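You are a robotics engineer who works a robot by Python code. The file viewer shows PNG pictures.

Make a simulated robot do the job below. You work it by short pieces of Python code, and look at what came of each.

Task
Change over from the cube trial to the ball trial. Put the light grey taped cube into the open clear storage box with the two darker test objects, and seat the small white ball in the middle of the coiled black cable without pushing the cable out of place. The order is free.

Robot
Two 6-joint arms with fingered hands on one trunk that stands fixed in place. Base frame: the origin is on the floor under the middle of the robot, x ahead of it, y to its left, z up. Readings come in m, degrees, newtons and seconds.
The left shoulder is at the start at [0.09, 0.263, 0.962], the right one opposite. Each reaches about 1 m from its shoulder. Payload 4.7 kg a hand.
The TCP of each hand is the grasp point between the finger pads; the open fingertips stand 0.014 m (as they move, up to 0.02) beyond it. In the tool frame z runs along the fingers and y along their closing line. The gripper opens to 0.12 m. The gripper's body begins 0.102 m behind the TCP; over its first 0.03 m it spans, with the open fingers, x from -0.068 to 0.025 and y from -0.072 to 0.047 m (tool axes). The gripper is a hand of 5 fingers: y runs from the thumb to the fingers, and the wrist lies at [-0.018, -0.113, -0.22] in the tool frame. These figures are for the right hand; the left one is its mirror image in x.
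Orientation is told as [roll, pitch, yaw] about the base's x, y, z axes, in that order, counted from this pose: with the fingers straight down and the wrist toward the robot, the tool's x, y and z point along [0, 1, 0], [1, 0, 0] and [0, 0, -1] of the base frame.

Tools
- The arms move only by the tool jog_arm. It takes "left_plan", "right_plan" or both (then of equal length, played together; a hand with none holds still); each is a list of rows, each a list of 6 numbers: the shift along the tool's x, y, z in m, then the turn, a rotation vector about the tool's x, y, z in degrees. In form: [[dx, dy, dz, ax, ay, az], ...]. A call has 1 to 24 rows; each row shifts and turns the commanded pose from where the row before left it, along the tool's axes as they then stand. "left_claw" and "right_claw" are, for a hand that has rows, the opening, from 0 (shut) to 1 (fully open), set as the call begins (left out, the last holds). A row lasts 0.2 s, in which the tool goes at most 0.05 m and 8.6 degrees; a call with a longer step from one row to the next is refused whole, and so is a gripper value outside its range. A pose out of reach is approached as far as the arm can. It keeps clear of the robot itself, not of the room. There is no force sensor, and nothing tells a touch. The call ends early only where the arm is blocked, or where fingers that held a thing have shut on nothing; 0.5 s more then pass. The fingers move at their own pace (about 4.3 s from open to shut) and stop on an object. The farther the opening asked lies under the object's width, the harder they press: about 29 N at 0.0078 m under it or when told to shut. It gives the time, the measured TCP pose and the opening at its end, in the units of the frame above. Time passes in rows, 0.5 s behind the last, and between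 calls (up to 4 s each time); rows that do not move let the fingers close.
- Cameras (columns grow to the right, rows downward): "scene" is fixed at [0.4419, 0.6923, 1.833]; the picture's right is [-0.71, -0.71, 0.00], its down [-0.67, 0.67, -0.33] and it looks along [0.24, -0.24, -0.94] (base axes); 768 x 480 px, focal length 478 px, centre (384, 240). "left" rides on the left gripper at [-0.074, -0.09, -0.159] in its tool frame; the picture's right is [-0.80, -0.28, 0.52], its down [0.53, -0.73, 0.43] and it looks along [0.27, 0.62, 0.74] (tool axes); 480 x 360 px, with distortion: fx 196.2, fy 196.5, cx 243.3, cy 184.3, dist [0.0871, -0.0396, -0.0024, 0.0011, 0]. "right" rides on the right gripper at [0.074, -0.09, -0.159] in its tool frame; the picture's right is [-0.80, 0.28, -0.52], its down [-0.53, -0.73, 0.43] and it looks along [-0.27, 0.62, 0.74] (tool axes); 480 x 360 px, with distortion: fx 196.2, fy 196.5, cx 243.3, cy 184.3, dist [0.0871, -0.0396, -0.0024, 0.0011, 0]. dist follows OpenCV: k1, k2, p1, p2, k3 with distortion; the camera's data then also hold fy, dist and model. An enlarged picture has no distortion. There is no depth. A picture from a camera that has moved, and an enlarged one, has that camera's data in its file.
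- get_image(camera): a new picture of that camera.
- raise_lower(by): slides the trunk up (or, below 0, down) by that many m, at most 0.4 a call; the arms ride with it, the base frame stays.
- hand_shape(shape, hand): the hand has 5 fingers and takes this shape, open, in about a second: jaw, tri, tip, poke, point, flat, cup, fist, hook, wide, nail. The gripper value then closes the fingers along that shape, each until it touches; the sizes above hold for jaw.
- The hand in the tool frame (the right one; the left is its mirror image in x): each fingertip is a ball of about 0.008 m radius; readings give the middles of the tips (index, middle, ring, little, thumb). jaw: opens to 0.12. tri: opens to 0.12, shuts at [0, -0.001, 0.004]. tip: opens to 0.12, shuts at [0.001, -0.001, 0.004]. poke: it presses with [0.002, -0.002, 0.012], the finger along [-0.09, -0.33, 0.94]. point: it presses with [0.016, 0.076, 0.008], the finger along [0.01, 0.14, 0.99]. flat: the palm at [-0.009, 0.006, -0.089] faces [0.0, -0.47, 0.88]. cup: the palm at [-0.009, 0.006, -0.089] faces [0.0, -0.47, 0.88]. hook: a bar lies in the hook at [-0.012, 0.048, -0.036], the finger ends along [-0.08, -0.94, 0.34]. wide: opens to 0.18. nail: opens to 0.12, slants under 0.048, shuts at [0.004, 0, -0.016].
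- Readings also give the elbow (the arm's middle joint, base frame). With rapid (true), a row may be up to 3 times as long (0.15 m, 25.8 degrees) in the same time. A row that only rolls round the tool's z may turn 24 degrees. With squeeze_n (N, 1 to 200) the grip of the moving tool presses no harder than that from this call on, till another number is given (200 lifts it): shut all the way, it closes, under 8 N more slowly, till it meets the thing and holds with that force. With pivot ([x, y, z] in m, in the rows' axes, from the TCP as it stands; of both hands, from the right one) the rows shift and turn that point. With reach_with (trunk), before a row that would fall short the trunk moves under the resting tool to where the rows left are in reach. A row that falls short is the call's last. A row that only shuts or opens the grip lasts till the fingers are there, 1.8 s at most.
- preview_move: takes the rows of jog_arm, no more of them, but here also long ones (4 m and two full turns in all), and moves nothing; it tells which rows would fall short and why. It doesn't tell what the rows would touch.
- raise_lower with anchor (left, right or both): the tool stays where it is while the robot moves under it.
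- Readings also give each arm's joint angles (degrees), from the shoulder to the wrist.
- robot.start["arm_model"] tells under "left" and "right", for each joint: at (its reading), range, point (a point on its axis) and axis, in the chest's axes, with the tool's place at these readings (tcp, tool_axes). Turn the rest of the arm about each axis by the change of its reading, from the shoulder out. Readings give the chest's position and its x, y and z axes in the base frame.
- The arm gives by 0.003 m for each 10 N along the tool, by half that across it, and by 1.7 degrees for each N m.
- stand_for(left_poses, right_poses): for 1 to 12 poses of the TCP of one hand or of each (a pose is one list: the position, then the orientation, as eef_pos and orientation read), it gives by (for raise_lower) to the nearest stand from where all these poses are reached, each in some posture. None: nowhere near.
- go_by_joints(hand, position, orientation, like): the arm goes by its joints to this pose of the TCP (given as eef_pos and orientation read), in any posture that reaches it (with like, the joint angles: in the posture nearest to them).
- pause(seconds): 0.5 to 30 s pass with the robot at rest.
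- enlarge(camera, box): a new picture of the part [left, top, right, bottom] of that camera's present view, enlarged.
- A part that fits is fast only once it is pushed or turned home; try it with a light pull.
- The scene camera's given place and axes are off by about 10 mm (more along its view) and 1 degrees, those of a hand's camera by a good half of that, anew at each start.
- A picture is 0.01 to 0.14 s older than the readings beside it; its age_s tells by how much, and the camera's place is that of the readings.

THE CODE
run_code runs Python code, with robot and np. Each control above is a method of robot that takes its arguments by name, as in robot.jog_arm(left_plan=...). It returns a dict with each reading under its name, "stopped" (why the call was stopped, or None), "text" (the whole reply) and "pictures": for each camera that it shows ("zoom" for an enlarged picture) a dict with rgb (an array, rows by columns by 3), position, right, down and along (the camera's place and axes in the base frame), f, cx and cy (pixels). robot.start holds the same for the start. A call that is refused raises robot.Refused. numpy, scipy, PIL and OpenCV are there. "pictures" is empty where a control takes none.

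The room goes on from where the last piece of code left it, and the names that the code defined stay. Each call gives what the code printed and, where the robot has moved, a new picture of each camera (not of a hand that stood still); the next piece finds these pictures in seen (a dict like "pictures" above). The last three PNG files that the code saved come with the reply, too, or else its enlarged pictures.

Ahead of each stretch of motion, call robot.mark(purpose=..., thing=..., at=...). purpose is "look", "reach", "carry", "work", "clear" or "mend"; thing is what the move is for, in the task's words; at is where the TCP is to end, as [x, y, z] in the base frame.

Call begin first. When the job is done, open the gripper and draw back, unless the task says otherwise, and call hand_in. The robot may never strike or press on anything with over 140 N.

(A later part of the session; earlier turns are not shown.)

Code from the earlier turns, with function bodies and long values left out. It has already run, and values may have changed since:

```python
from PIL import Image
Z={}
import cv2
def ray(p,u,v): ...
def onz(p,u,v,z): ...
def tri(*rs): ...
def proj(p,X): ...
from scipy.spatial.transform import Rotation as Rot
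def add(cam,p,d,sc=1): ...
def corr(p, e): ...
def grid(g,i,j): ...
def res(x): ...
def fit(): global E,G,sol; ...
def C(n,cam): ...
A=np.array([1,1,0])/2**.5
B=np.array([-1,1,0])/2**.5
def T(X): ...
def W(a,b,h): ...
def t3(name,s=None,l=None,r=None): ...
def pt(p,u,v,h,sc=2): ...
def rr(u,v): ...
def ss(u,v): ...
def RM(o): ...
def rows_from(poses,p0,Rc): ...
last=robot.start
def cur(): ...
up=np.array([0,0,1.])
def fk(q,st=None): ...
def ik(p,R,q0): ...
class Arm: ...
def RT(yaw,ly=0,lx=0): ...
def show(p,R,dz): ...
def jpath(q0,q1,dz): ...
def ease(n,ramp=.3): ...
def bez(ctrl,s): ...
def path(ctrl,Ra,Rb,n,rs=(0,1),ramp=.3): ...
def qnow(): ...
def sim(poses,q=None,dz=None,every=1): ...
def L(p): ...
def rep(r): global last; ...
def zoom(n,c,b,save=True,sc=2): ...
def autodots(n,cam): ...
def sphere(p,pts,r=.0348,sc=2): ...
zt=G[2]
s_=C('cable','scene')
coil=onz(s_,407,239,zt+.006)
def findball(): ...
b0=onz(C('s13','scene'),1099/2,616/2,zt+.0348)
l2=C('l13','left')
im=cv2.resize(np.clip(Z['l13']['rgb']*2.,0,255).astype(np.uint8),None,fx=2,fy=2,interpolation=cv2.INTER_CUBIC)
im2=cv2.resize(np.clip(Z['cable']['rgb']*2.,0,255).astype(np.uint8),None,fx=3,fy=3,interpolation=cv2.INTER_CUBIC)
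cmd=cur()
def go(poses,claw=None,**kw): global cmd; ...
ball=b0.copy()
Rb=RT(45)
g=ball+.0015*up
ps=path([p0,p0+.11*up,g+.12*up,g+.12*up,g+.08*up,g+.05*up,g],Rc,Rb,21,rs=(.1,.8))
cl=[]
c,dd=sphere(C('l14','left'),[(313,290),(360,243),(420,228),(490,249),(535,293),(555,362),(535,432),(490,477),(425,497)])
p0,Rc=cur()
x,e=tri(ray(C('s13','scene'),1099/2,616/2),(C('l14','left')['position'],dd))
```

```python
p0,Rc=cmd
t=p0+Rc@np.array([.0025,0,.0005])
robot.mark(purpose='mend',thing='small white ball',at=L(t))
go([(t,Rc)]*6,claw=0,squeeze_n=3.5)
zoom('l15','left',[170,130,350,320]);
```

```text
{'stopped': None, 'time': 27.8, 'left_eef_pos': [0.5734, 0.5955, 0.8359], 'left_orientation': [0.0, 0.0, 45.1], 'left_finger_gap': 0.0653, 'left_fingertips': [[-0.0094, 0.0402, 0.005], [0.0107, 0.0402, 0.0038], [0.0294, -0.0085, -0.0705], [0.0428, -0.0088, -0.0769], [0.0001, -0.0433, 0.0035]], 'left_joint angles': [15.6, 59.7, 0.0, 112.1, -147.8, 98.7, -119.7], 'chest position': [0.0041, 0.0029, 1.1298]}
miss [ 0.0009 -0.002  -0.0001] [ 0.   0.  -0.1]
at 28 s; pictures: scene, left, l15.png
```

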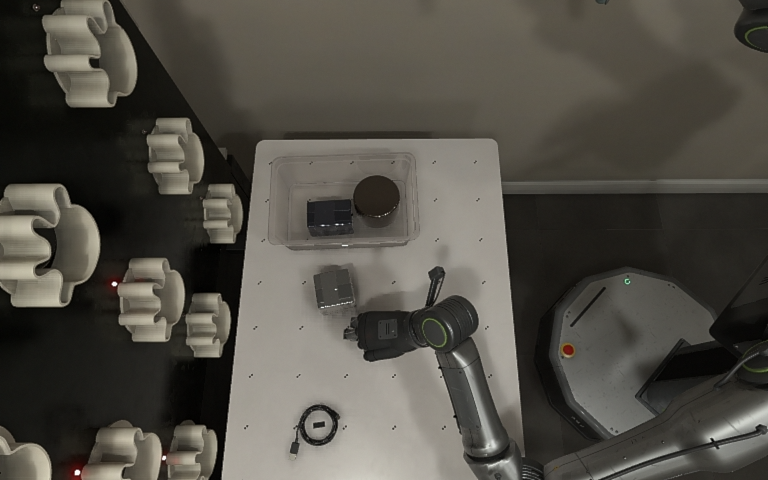

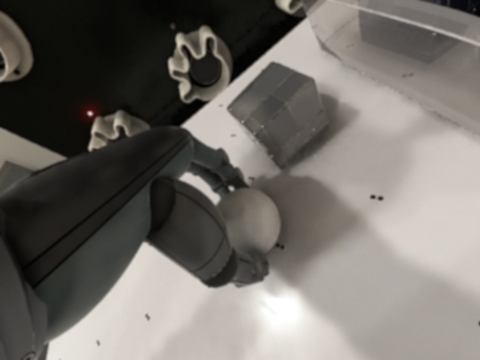

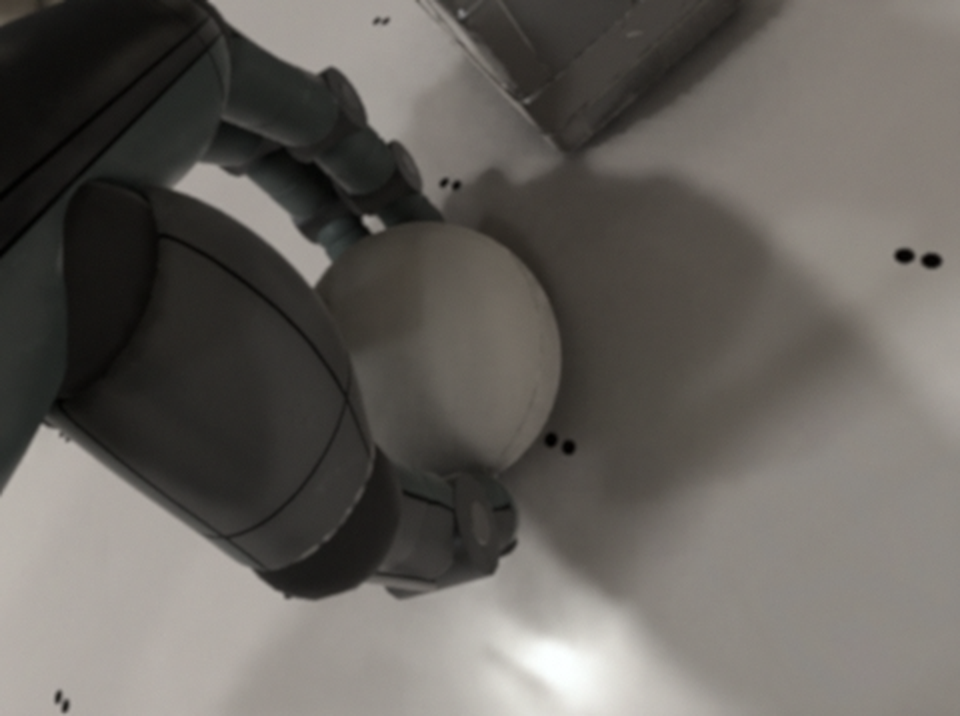

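```python
c,dd=sphere(C('l15','left'),[(314,288),(360,240),(425,221),(495,242),(540,285),(562,358),(545,422),(503,470)])
p0,Rc=cur();off=Rc.T@(c-p0);print(c,off)
off=np.array([.0003,0,.001])
Rk=RT(36)
tk=np.array([coil[0]+.0002,coil[1]+.0005,.8395])-Rk@off-np.array([.0007,-.0007,0])
p0,Rc=cmd
ps=path([p0,p0+.05*up,tk+.075*up,tk+.055*up,tk],Rc,Rk,14,rs=(.1,.75),ramp=.35)
plug=[coil+a*A+b*B+(h-.006)*up for a,b,h in[(-.047,-.015,.026),(-.044,-.009,.027),(-.029,-.029,.021),(-.0235,-.021,.02)]]
print([round(min(np.linalg.norm(p-x) for x in plug)-.035,3) for p,R in ps])
robot.mark(purpose='carry',thing='small white ball',at=L(tk))
go(ps)
zoom('l16','left',[170,130,350,320]);
```

```text
[0.5738 0.5941 0.8357] [-0.0013 -0.0007  0.0002]
[np.float64(0.143), np.float64(0.14), np.float64(0.131), np.float64(0.116), np.float64(0.096), np.float64(0.075), np.float64(0.056), np.float64(0.043), np.float64(0.037), np.float64(0.032), np.float64(0.021), np.float64(0.011), np.float64(0.005), np.float64(0.003)]
{'stopped': None, 'time': 31.1, 'left_eef_pos': [0.5358, 0.8122, 0.8393], 'left_orientation': [0.1, 0.1, 36.2], 'left_finger_gap': 0.0645, 'left_fingertips': [[-0.0094, 0.0402, 0.005], [0.0101, 0.0393, 0.0051], [0.0291, -0.0075, -0.0731], [0.0425, -0.0087, -0.0795], [0.0001, -0.0433, 0.0035]], 'left_joint angles': [1.9, 81.3, 0.0, 83.2, -119.5, 59.2, -144.4], 'chest position': [0.0039, 0.0037, 1.1286]}
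miss [ 0.0008 -0.0008 -0.0012] [ 0.1002  0.0998 -0.1999]
at 31 s; pictures: scene, left, l16.png
```

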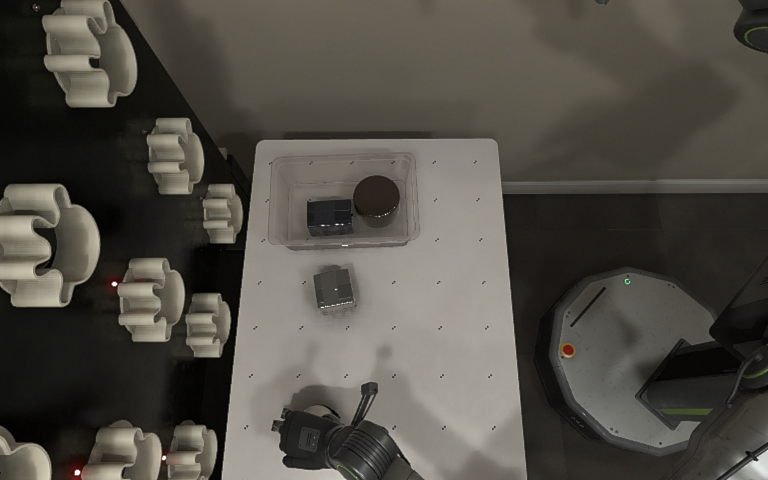

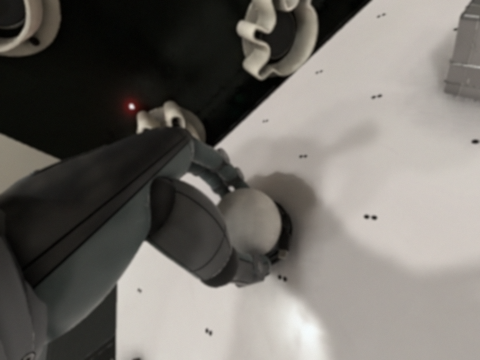

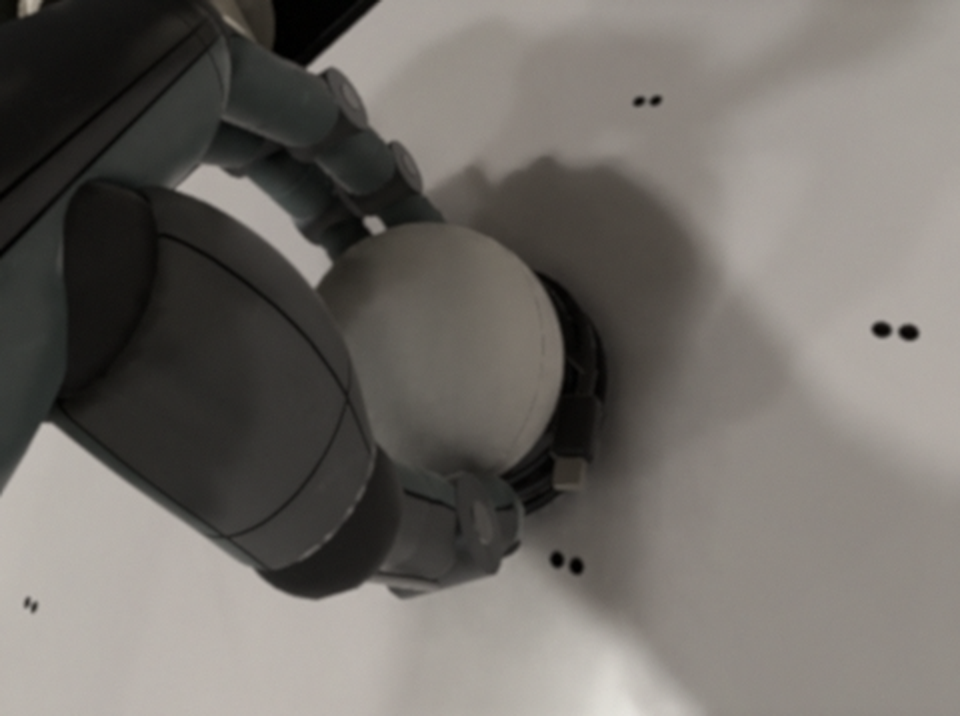

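```python
p0,Rc=cmd
t=p0-.002*up
robot.mark(purpose='carry',thing='small white ball',at=L(t))
go([(t,Rc)])
robot.mark(purpose='clear',thing='small white ball',at=L(t+.1*up))
go([(t,Rc)],claw=.82)
zoom('l17','left',[170,130,350,320]);
zoom('r17','right',[0,60,120,260]);
```

```text
{'stopped': None, 'time': 31.5, 'left_eef_pos': [0.5358, 0.8116, 0.8398], 'left_orientation': [0.1, 0.1, 36.2], 'left_finger_gap': 0.0645, 'left_fingertips': [[-0.0094, 0.0402, 0.005], [0.0101, 0.0393, 0.0051], [0.0291, -0.0075, -0.0731], [0.0425, -0.0087, -0.0795], [0.0001, -0.0433, 0.0035]], 'left_joint angles': [2.0, 81.1, 0.0, 83.3, -119.8, 59.3, -144.3], 'chest position': [0.004, 0.0037, 1.1286]}
miss [ 0.0008 -0.0014  0.0013] [ 0.1002  0.0998 -0.1999]
{'stopped': None, 'time': 33.2, 'left_eef_pos': [0.5358, 0.8113, 0.8395], 'left_orientation': [0.1, 0.1, 36.2], 'left_finger_gap': 0.1004, 'left_fingertips': [[-0.0114, 0.0569, 0.0049], [0.0096, 0.058, 0.0049], [0.0292, -0.0076, -0.0658], [0.043, -0.0093, -0.0741], [0.0, -0.0589, 0.004]], 'left_joint angles': [2.0, 81.0, 0.0, 83.3, -119.9, 59.3, -144.3], 'chest position': [0.0039, 0.0036, 1.1286]}
miss [ 0.0008 -0.0017  0.001 ] [ 0.1002  0.0998 -0.1999]
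at 33 s; pictures: scene, left, l17.png, r17.png
```

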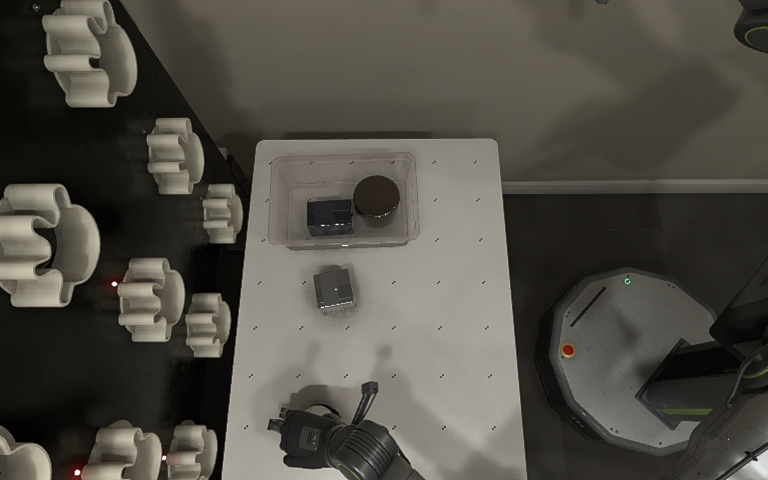

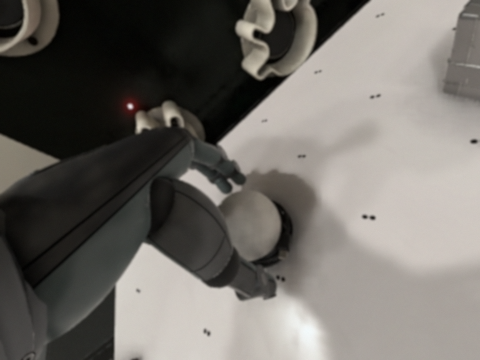

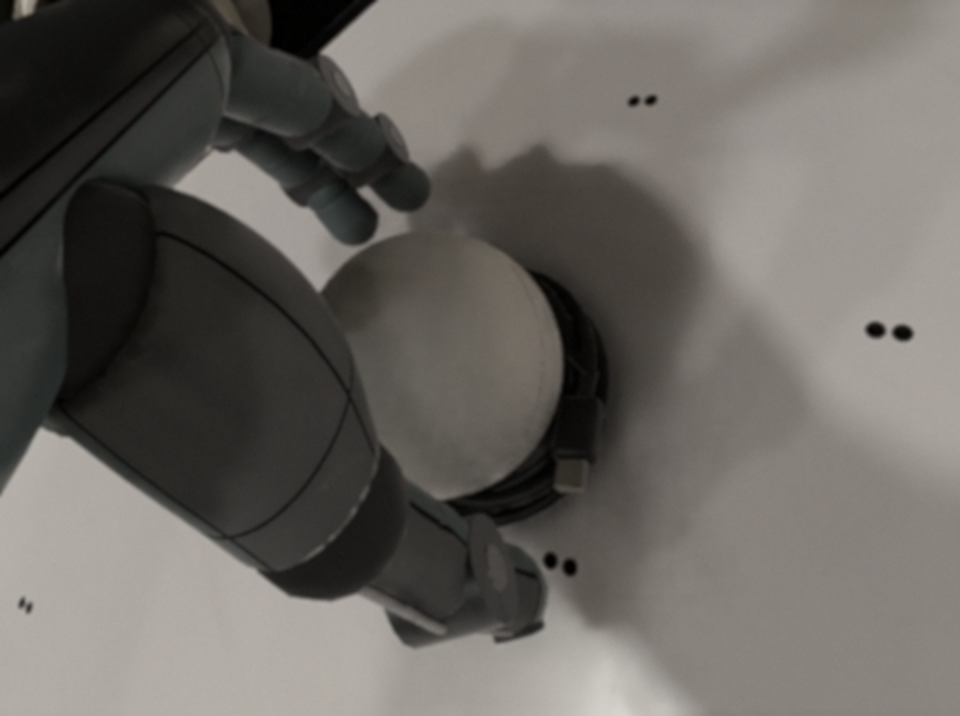

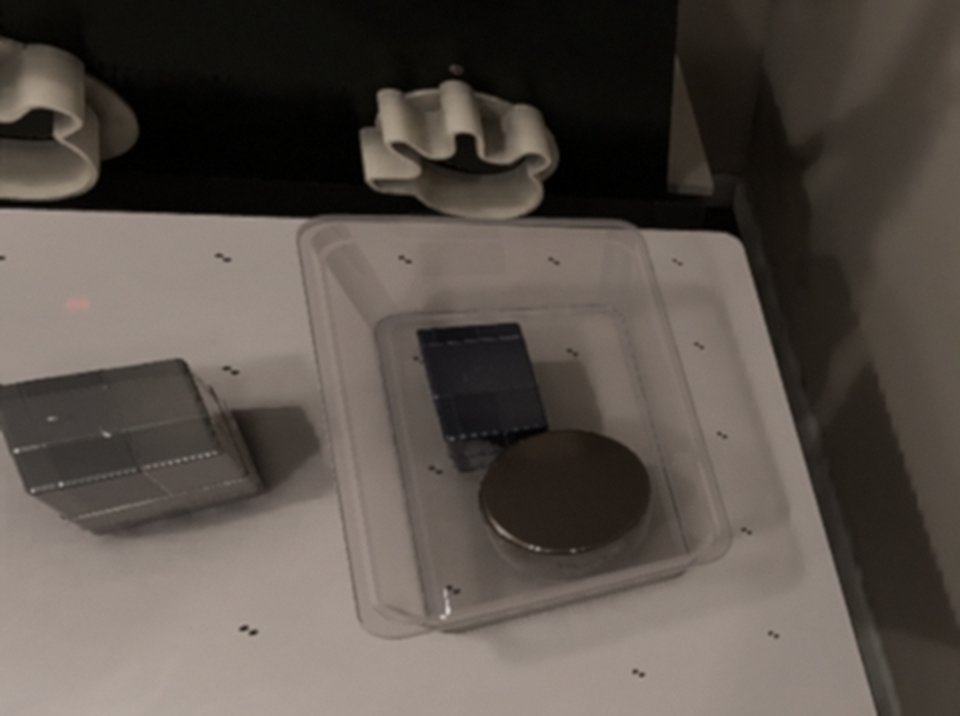

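```python
sc=C('cube2','scene');b1,b2=C('b1','scene'),C('b2','scene')
cp=np.array([onz(sc,*uv,zt+.072) for uv in [(259.5,149.5),(470,110),(507,317),(291,358.5)]])
cc=cp.mean(0);e1=(cp[0]-cp[1]+cp[3]-cp[2])/2;e2=(cp[3]-cp[0]+cp[2]-cp[1])/2
print(cc,T(cc),np.linalg.norm(e1),np.linalg.norm(e2),np.degrees(np.arctan2(e1[1],e1[0])),np.degrees(np.arctan2(e2[1],e2[0]))-90)
for n,p,uv,h in [('wall floor edge',b1,(600,460),.004),('wall floor edge',b1,(1100,441),.004),('wall floor inner',b1,(600,490),.003),
 ('far floor edge',b1,(345,600),.004),('step',b1,(700,215),.082),('rim in',b1,(700,152),.1),('rim far in',b1,(165,500),.1),('rim front in',b2,(700,714),.1),
 ('blue',b2,(562,263),.065),('blue',b2,(1090,230),.065),('blue',b2,(1103,532),.065),('blue',b2,(564,570),.065),
 ('cyl',b1,(1120,630),.072),('cyl',b1,(1400,362),.072),('cyl',b1,(1400,868),.072)]:
    print(n,pt(p,*uv,h))
yc=56.0;ys=47.8;LY=-29
Rcu=RT(yc,LY,2);Rs=RT(ys,LY,2)
def lat(y): return np.array([-np.sin(np.radians(y)),np.cos(np.radians(y)),0])
gc=np.array([cc[0],cc[1],zt+.059])+.007*lat(yc)
gs=W(.365,.096,.062)+.007*lat(ys)
p0,Rc=cmd
route=[(p0+.08*up,Rc),(gc+.07*up,Rcu),(gc,Rcu),(gc+.125*up,Rcu),(gs+.125*up-.01*B,Rs),(gs+.05*up-.01*B,Rs),(gs,Rs)]
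sim(route)
print(robot.preview_move(left_plan=rows_from(route,*cmd))['text'])
```

```text
[0.7021 0.6064 0.8722] [0.323  0.3311 0.072 ] 0.07410896758947766 0.07452119279583784 55.97236907242262 56.233810697078354
wall floor edge [0.3976 0.0567 0.004 ]
wall floor edge [0.2982 0.0531 0.004 ]
wall floor inner [0.3975 0.0628 0.003 ]
far floor edge [0.4464 0.087  0.004 ]
step [0.3669 0.0448 0.082 ]
rim in [0.3645 0.0416 0.1   ]
rim far in [0.4576 0.1118 0.1   ]
rim front in [0.3552 0.2334 0.1   ]
blue [0.3907 0.1325 0.065 ]
blue [0.2933 0.1263 0.065 ]
blue [0.2894 0.1861 0.065 ]
blue [0.3869 0.1931 0.065 ]
cyl [0.2873 0.1255 0.072 ]
cyl [0.2363 0.071  0.072 ]
cyl [0.2355 0.1728 0.072 ]
0 [0.535  0.813  0.9185] [   4.   88.   83. -112.   62. -146.] err 0.0000 m -0.063 lim 26 elbow [0.11 0.69 1.12]
1 [0.6963 0.6103 0.9292] [  26.   63.   95. -137.   79. -105.] err 0.0000 m -0.114 lim 27 elbow [0.24 0.63 0.98]
2 [0.6963 0.6103 0.8592] [  22.   58.   94. -142.   74. -106.] err 0.0000 m -0.117 lim 22 elbow [0.23 0.62 0.94]
3 [0.6963 0.6103 0.9842] [  31.   66.   95. -133.   84. -105.] err 0.0000 m -0.106 lim 31 elbow [0.25 0.64 1.01]
4 [0.8999 0.4675 0.9872] [  60.   37.   62. -157.   80. -125.] err 0.0000 m -0.105 lim 7 elbow [0.45 0.46 1.02]
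5 [0.8999 0.4675 0.9122] [  54.   35.   61. -158.   74. -125.] err 0.0000 m -0.105 lim 6 elbow [0.44 0.45 0.97]
6 [0.8928 0.4746 0.8622] [  50.   34.   61. -158.   70. -125.] err 0.0000 m -0.104 lim 6 elbow [0.42 0.45 0.95]
every row is in reach
left fingertips at the last pose, as now bent (base frame): [[0.941, 0.507, 0.861], [0.928, 0.52, 0.851], [0.847, 0.508, 0.906], [0.834, 0.518, 0.906], [0.855, 0.429, 0.861]]
at 33 s; pictures: scene
```

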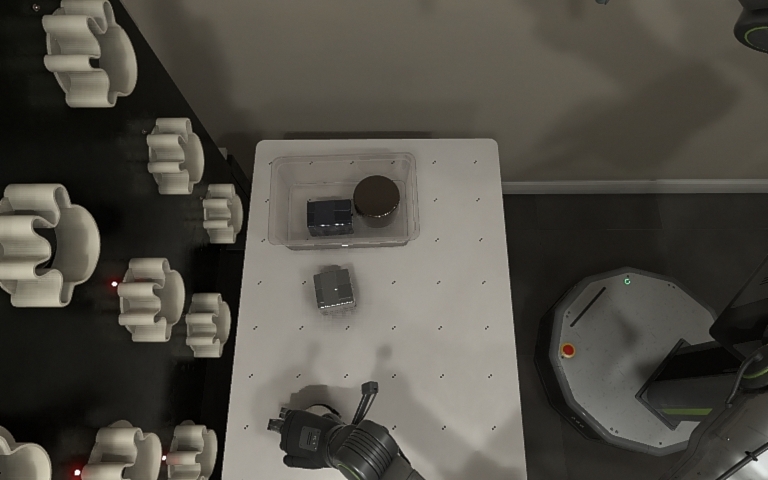

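```python
Rcu=RT(yc,LY,1);Rs=RT(ys,LY,1)
bias=np.array([.0009,-.0014,0])
p0,Rc=cmd
t=gc+.015*up-bias
ps=path([p0,p0+.07*up,p0+.13*up,t+.10*up,t+.05*up,t],Rc,Rcu,17,rs=(.15,.85))
print([round(min(np.linalg.norm(p+R@np.array(x)-(coil+.029*up)) for x in last['left_fingertips'])-.043,3) for p,R in ps])
print([np.round(p-t,3).tolist() for p,R in ps[-7:]])
robot.mark(purpose='reach',thing='light grey taped cube',at=L(gc))
go(ps,claw=.85)
zoom('l18','left',[170,130,350,320]);
zoom('r18','right',[0,120,100,260]);
zoom('s18','scene',[260,250,440,470]);
```

```text
[np.float64(0.015), np.float64(0.016), np.float64(0.021), np.float64(0.031), np.float64(0.047), np.float64(0.066), np.float64(0.084), np.float64(0.103), np.float64(0.123), np.float64(0.143), np.float64(0.162), np.float64(0.171), np.float64(0.176), np.float64(0.175), np.float64(0.17), np.float64(0.166), np.float64(0.165)]
[[-0.04, 0.05, 0.069], [-0.022, 0.028, 0.059], [-0.008, 0.01, 0.044], [-0.002, 0.002, 0.027], [-0.0, 0.0, 0.012], [-0.0, 0.0, 0.003], [0.0, 0.0, 0.0]]
{'stopped': None, 'time': 37.1, 'left_eef_pos': [0.6952, 0.6113, 0.8754], 'left_orientation': [-29.0, 0.8, 55.5], 'left_finger_gap': 0.1033, 'left_fingertips': [[-0.011, 0.0584, 0.0055], [0.01, 0.058, 0.0041], [0.0292, -0.0076, -0.0658], [0.043, -0.0093, -0.0741], [-0.0004, -0.0601, 0.0037]], 'left_joint angles': [21.6, 59.7, 0.0, 96.4, -141.7, 75.6, -103.9], 'chest position': [0.0043, 0.0046, 1.1306]}
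miss [-0.0002 -0.0004  0.0012] [-0.0579  0.0039  0.0494]
at 37 s; pictures: scene, left, l18.png, r18.png, s18.png
```

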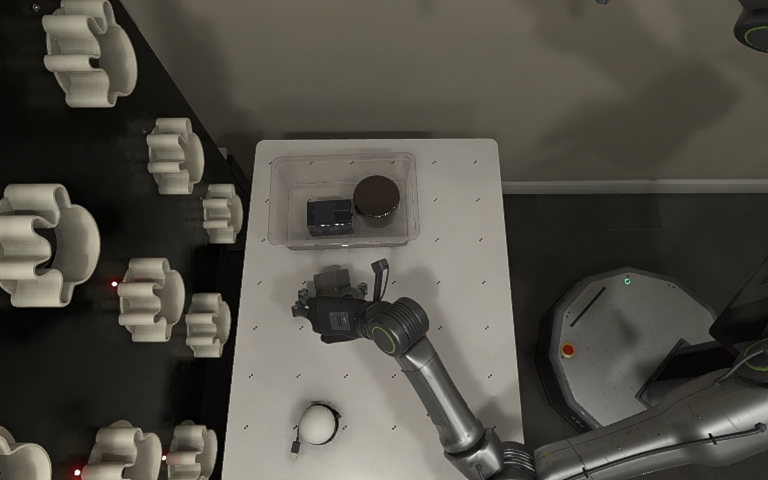

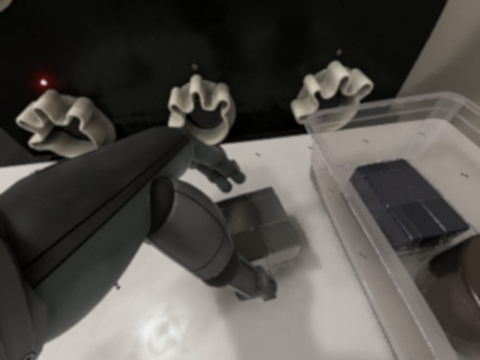

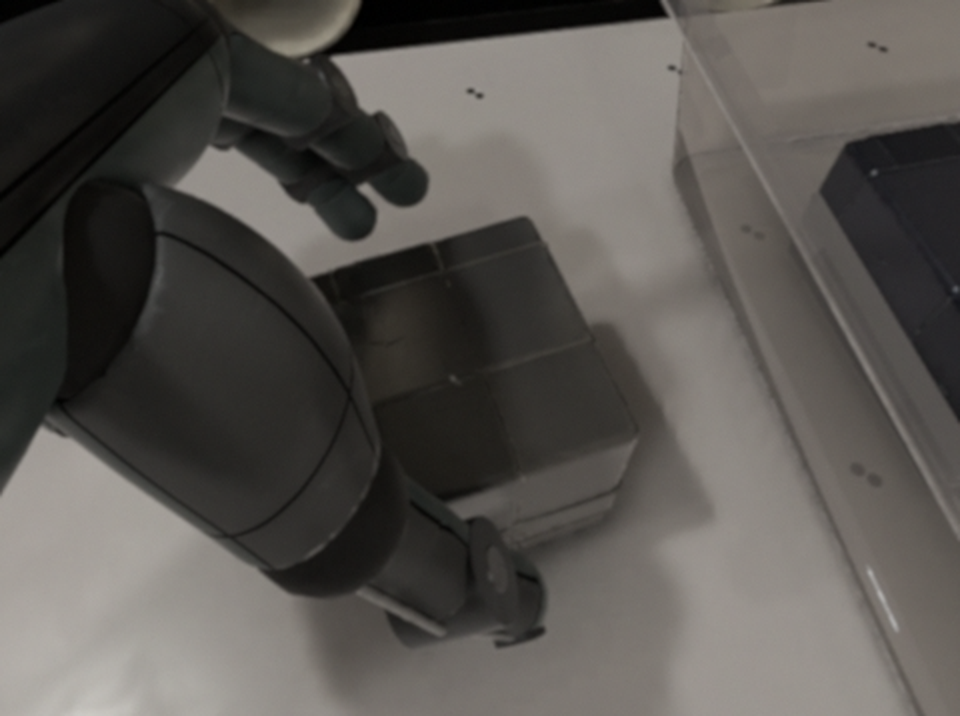

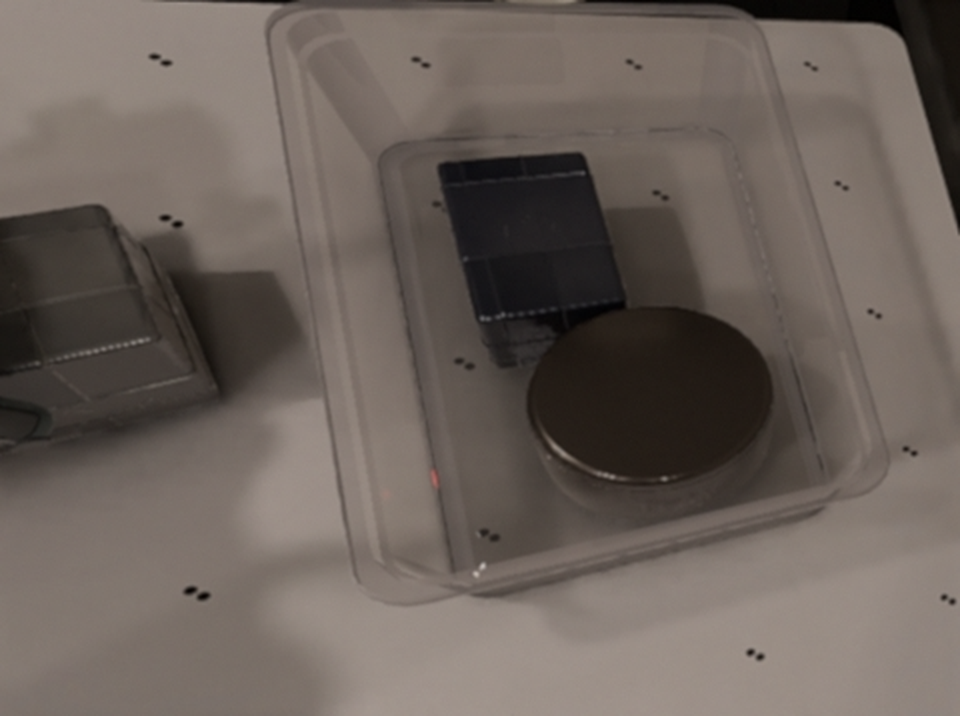

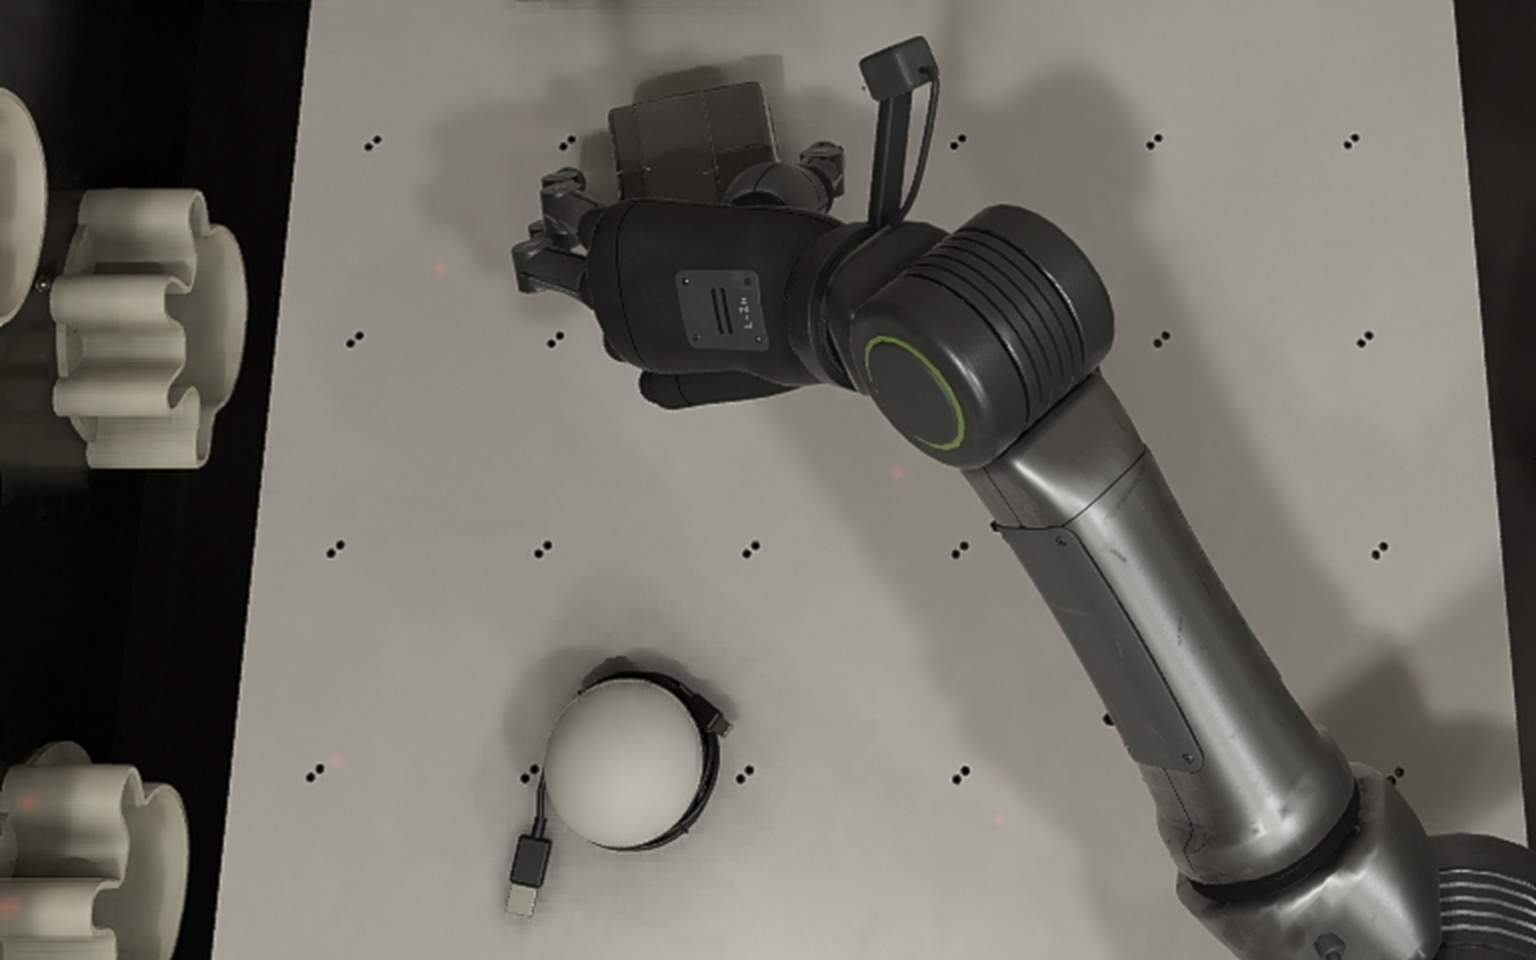

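```python
l=C('l18','left');p0,Rc=cur()
for a,b in [((261,151),(526,216)),((468,113),(638,433)),((390,124),(592,340)),((295,143),(543,241)),((407,209),(489,373))]:
    x,e=tri(ray(sc,*a),ray(l,b[0]/2,b[1]/2));print(T(x),RT(yc).T@(x-p0),e)
print([(RT(yc).T@Rc@np.array(x)).round(4) for x in last['left_fingertips']])
zoom('cable3','scene',[275,385,355,465],sc=1);
```

```text
[0.3657 0.3034 0.073 ] [-0.0437  0.0364  0.0022] [0.001, 0.001]
[0.2943 0.2898 0.0746] [-0.0435 -0.0363  0.0006] [0.0004, 0.0004]
[0.3212 0.294  0.0738] [-0.0445 -0.009   0.0014] [0.001, 0.001]
[0.3536 0.3011 0.0759] [-0.0437  0.0241 -0.0007] [0.0007, 0.0007]
[0.3141 0.3239 0.0759] [-0.0138 -0.0103 -0.0007] [0.0001, 0.0001]
[array([-0.0128,  0.0583,  0.0003]), array([0.0063, 0.0579, 0.0092]), array([ 0.0575, -0.0065, -0.0435]), array([ 0.0736, -0.008 , -0.0441]), array([-0.0016, -0.0602,  0.0022])]
at 37 s; pictures: cable3.png
```

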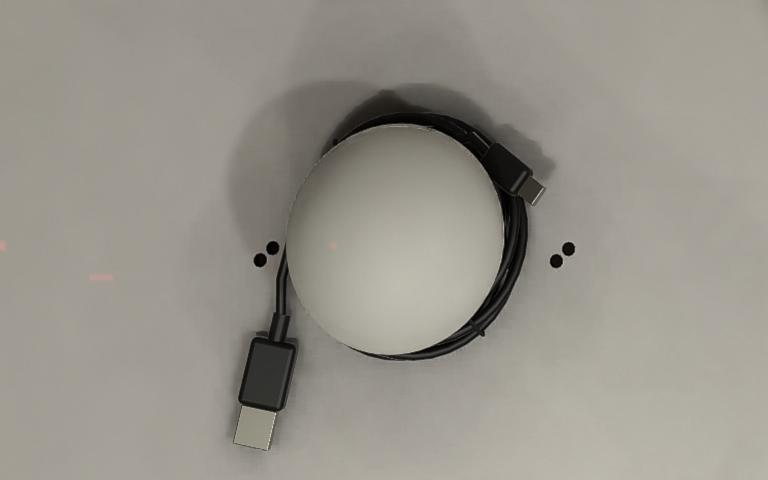

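```python
p0,Rc=cmd
t=p0-.017*up-.002*lat(yc)
robot.mark(purpose='reach',thing='light grey taped cube',at=L(t))
go([(p0+.65*(t-p0),Rc)]+[(t,Rc)]*8,claw=0,squeeze_n=11)
zoom('l19','left',[170,130,350,320]);
zoom('s19','scene',[270,250,398,330],sc=1);
```

```text
{'stopped': None, 'time': 39.5, 'left_eef_pos': [0.6978, 0.6109, 0.8562], 'left_orientation': [-29.0, 0.8, 55.5], 'left_finger_gap': 0.0688, 'left_fingertips': [[-0.0104, 0.0398, 0.0038], [0.0106, 0.04, 0.0045], [0.0288, -0.0083, -0.0744], [0.0431, -0.0076, -0.0812], [-0.0003, -0.0482, 0.0034]], 'left_joint angles': [21.0, 58.0, 0.0, 95.5, -143.3, 74.4, -104.6], 'chest position': [0.0045, 0.0046, 1.1306]}
miss [ 0.0008  0.0003 -0.001 ] [-0.0579  0.0039  0.0494]
at 40 s; pictures: scene, left, l19.png, s19.png
```

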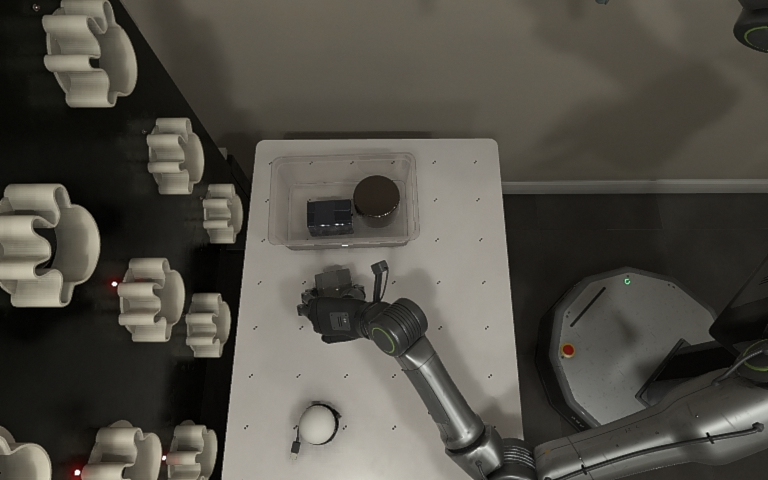

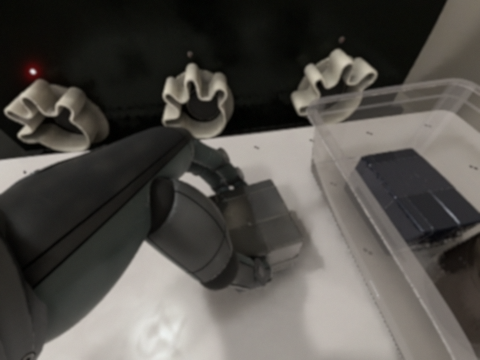

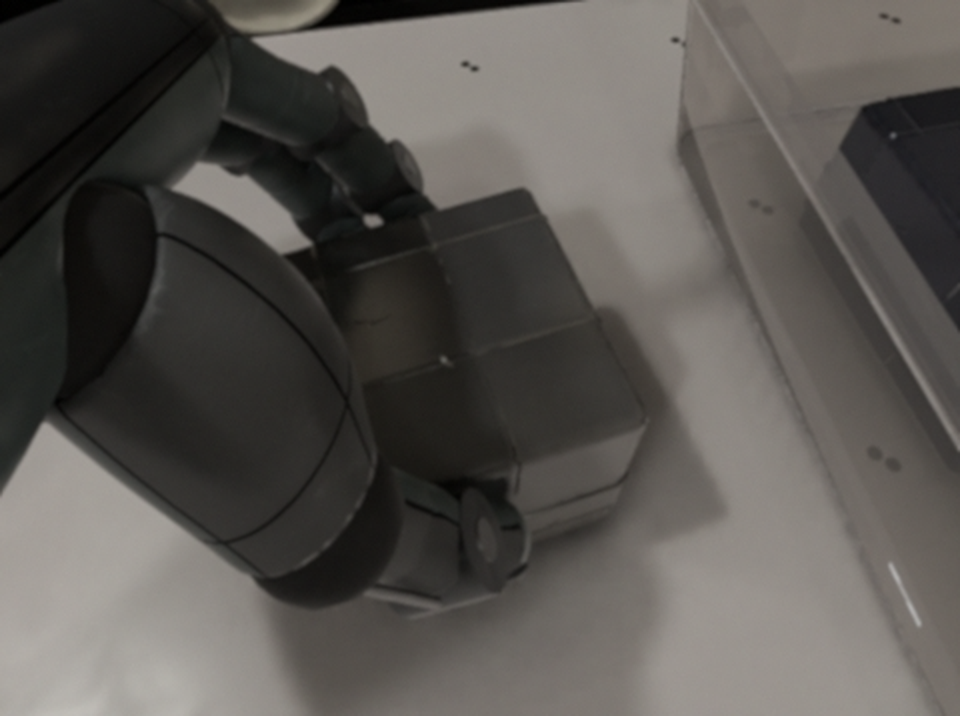

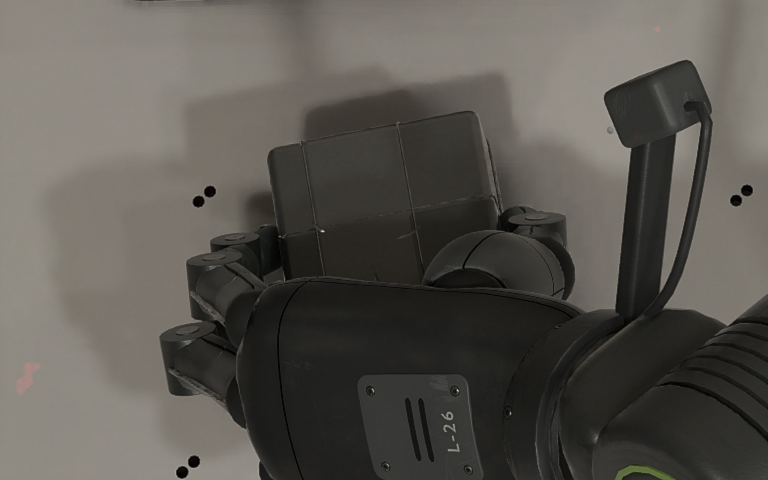

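```python
def cubefeat(sn,ln,pairs):
    out=[]
    for a,b in pairs:
        x,e=tri(ray(C(sn,'scene'),*a),ray(C(ln,'left'),b[0]/2,b[1]/2));out.append(x)
    return np.array(out)
F=cubefeat('s19','l19',[((269,149),(526,188)),((476,112),(646,420)),((398,123),(597,317)),((303,141),(544,214)),((415,207),(481,354))])
p0,Rc=cur();print((F-p0)@RT(yc))
Ft=(F-p0)@Rc
cof=Rc.T@RT(yc)@np.array([-.0068,-.0032,.0187]);Rrel=Rc.T@RT(yc)
gp=np.array([[x,y,.0375] for x in np.linspace(-.038,.038,20) for y in np.linspace(-.038,.038,5)])
obsP=np.array([W(a,b+.036*(a-.36),.1) for a in np.linspace(.25,.46,43) for b in(.2335,.243,.0414)]+[W(a,b+.062*(a-.36),.067) for a in np.linspace(.29,.39,21) for b in np.linspace(.1306,.191,13)])
def clear(p,R):
    Q=(obsP-(p+R@cof))@(R@Rrel);return np.linalg.norm(np.maximum(np.abs(Q)-.038,0),axis=1).min()
p0,Rc=cmd
t=W(.364,.089,.0375+.092)-Rs@cof
ps=path([p0,p0+.09*up,p0+.17*up,p0+.17*up-.02*B,t+.05*up+.04*B,t+.04*up,t],Rc,Rs,20,rs=(.2,.8))
print(np.round([clear(*x) for x in ps],3));sim(ps,every=5)
assert min(clear(*x) for x in ps[:15])>.018
robot.mark(purpose='carry',thing='light grey taped cube',at=L(W(.364,.098,.04)-Rs@cof))
go(ps)
zoom('l20','left',[170,130,350,320]);
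zoom('r20','right',[20,115,140,225]);
zoom('s20','scene',[262,135,390,215],sc=2);
```

```text
[[-0.0415  0.0324 -0.0179]
 [-0.0409 -0.0402 -0.0193]
 [-0.0418 -0.0131 -0.0199]
 [-0.0415  0.0201 -0.0208]
 [-0.0109 -0.0144 -0.0218]]
[0.05  0.048 0.045 0.045 0.045 0.042 0.037 0.038 0.044 0.048 0.049 0.046
 0.046 0.058 0.054 0.034 0.019 0.01  0.009 0.009]
0 [0.697  0.6106 0.8595] [  21.   57.   94. -143.   74. -105.] err 0.0000 m -0.117 lim 21 elbow [0.23 0.62 0.94]
5 [0.6994 0.6087 0.9391] [  27.   63.   96. -138.   80. -104.] err 0.0000 m -0.114 lim 26 elbow [0.24 0.63 0.98]
10 [0.7828 0.5526 1.0054] [  45.   53.   85. -144.   88. -116.] err 0.0000 m -0.127 lim 20 elbow [0.35 0.57 1.  ]
15 [0.8847 0.4827 0.9774] [  56.   39.   66. -156.   81. -124.] err 0.0000 m -0.112 lim 8 elbow [0.44 0.47 1.  ]
19 [0.8994 0.4712 0.9484] [  56.   36.   62. -158.   77. -124.] err 0.0000 m -0.108 lim 6 elbow [0.44 0.46 0.99]
{'stopped': None, 'time': 44.0, 'left_eef_pos': [0.8988, 0.4697, 0.9499], 'left_orientation': [-29.1, 1.1, 47.4], 'left_finger_gap': 0.0687, 'left_fingertips': [[-0.0102, 0.0404, 0.0048], [0.0106, 0.04, 0.0045], [0.0304, -0.0045, -0.0774], [0.0441, -0.0066, -0.0842], [-0.0003, -0.0482, 0.0034]], 'left_joint angles': [55.4, 36.5, 0.0, 65.2, -158.2, 78.8, -123.2], 'chest position': [0.0061, 0.0036, 1.1299]}
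miss [-0.0006 -0.0015  0.0015] [ 0.1558 -0.0978 -0.1836]
at 44 s; pictures: scene, left, l20.png, r20.png, s20.png
```

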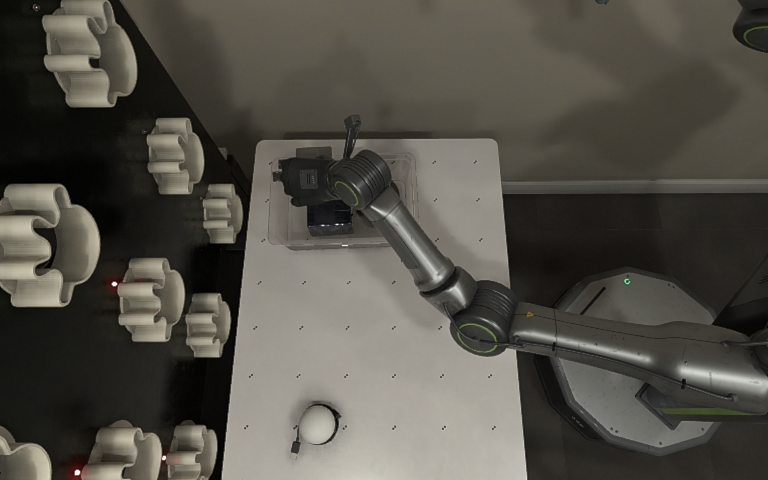

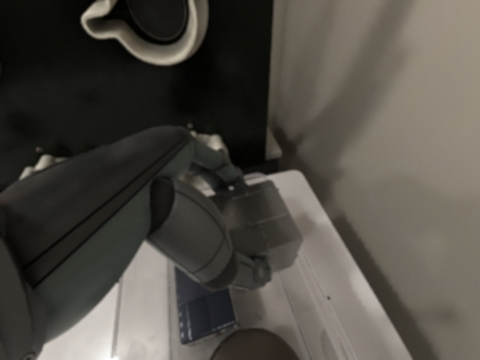

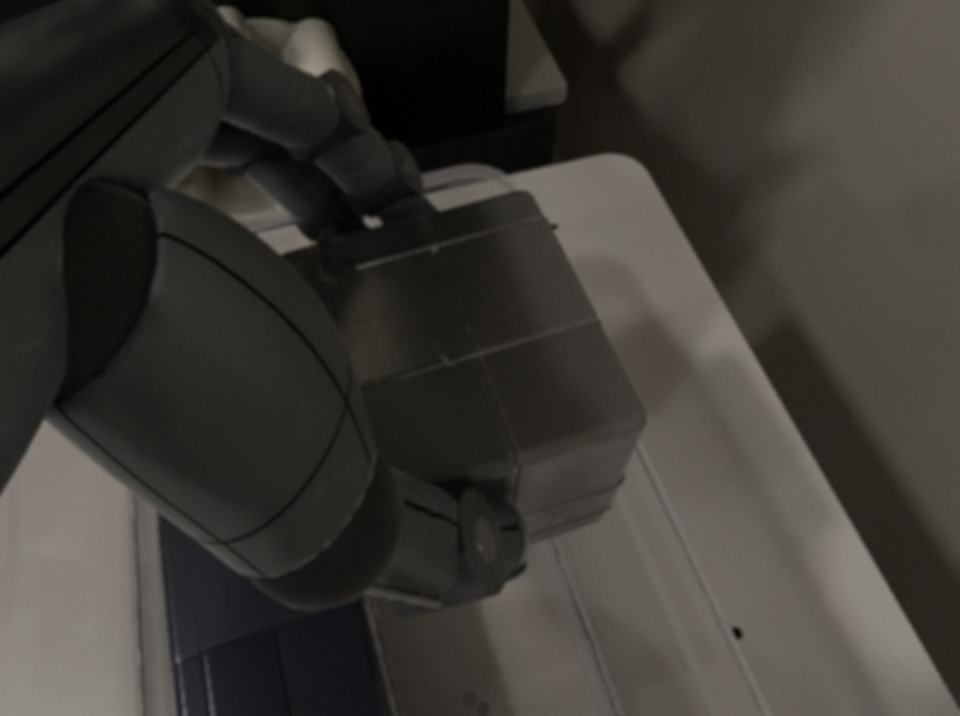

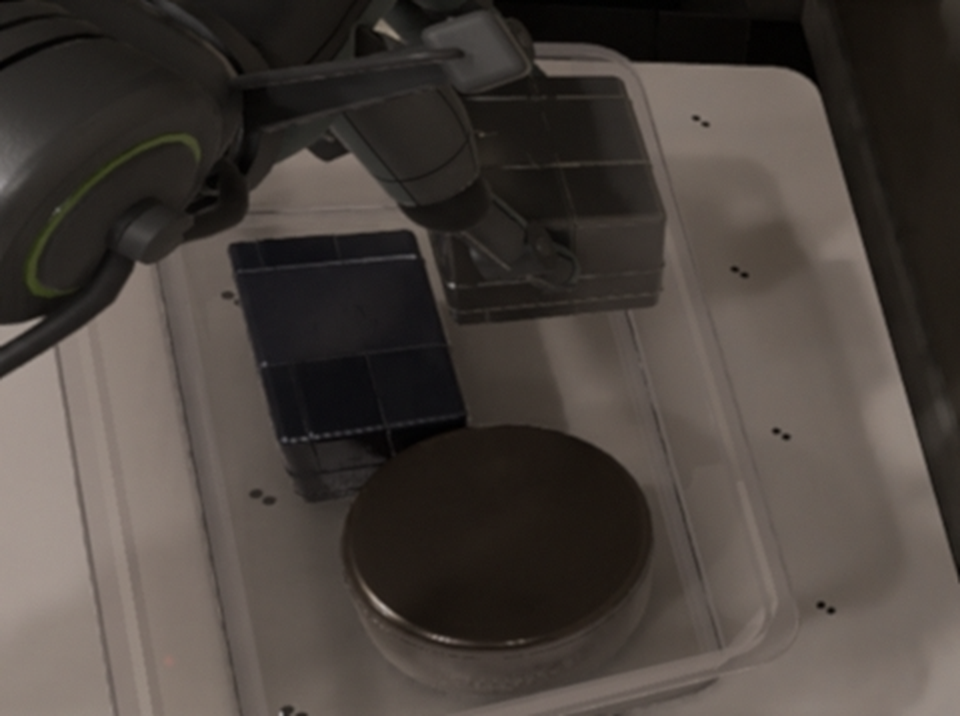

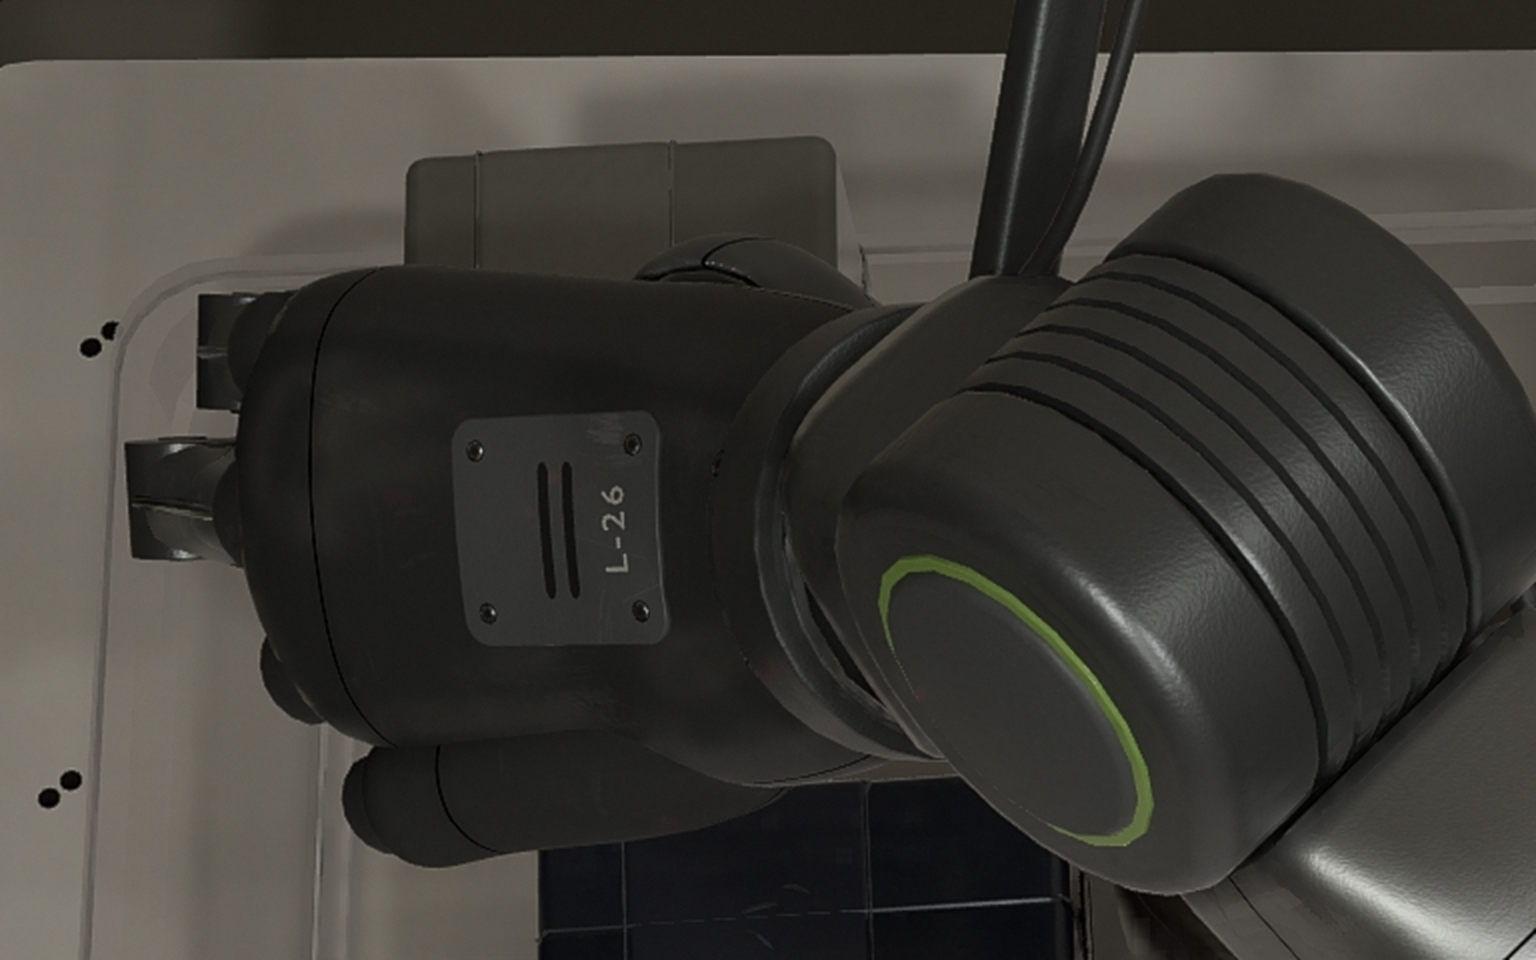

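```python
s2,l2,r2=C('s20','scene'),C('l20','left'),C('r20','right')
h2=lambda p,uv: ray(p,uv[0]/2,uv[1]/2)
for n,a,b,c in [('far',(408,162),(529,191),(620,77)),('near',(833,139),(646,421),(665,214)),('tape',(672,142),(599,321),(649,163)),('tape2',(480,152),(545,217),(631,96))]:
    x,e=tri(h2(s2,a),h2(l2,b),h2(r2,c));print(n,T(x),e)
x,e=tri(h2(s2,(960,777)),h2(r2,(458,324)));print('bottom blue side',T(x),e)
x,e=tri(h2(l2,(609,516)),h2(r2,(657,305)));print('bottom wall side',T(x),e)
print('r bottom',pt(r2,457,324,.094),pt(r2,658,305,.094))
print('blue r',pt(r2,415,231,.066),pt(r2,448,346,.066),pt(r2,467,413,.066),'blue l',pt(l2,366,600,.066),pt(l2,388,715,.066))
print('floor edge r',pt(r2,630,315,.004),pt(r2,720,640,.004),'l',pt(l2,555,545,.004),pt(l2,615,715,.004))
print('rim l',pt(l2,640,450,.1),pt(l2,766,715,.1))
print('dots r',pt(r2,781,434,0),pt(r2,739.5,272,0),pt(r2,263,497,0))
p0,Rc=cur();print(T(p0),T(p0+Rc@cof))
print('pip',pt(s2,126,500,.18),'knuckle',[pt(r2,325,160,h) for h in(.16,.17,.18,.19)])
```

```text
far [0.4006 0.0556 0.1631] [0.0005, 0.0008, 0.0008]
near [0.3274 0.0532 0.1676] [0.0008, 0.0002, 0.0006]
tape [0.3547 0.0533 0.1658] [0.0003, 0.0006, 0.0005]
tape2 [0.3883 0.0547 0.1659] [0.0003, 0.0002, 0.0004]
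bottom blue side [0.3166 0.1317 0.0926] [0.01, 0.01]
bottom wall side [0.3263 0.0528 0.0974] [0.0013, 0.0013]
r bottom [0.3243 0.1254 0.094 ] [0.3275 0.0532 0.094 ]
blue r [0.3889 0.1334 0.066 ] [0.3297 0.1295 0.066 ] [0.2964 0.1273 0.066 ] blue l [0.3292 0.1275 0.066 ] [0.2978 0.1272 0.066 ]
floor edge r [0.3747 0.0547 0.004 ] [0.1928 0.0485 0.004 ] l [0.3429 0.054  0.004 ] [0.2839 0.053  0.004 ]
rim l [0.3418 0.0356 0.1   ] [0.2719 0.0331 0.1   ]
dots r [0.2994 0.0003 0.    ] [0.3994 0.0004 0.    ] [0.2989 0.2002 0.    ]
[0.3654 0.0953 0.1497] [0.3625 0.0883 0.1311]
pip [0.4401 0.1288 0.18  ] knuckle [array([0.3606, 0.1556, 0.16  ]), array([0.3535, 0.1552, 0.17  ]), array([0.3465, 0.1548, 0.18  ]), array([0.3394, 0.1544, 0.19  ])]
at 44 s; pictures: none, as the robot has not moved
```

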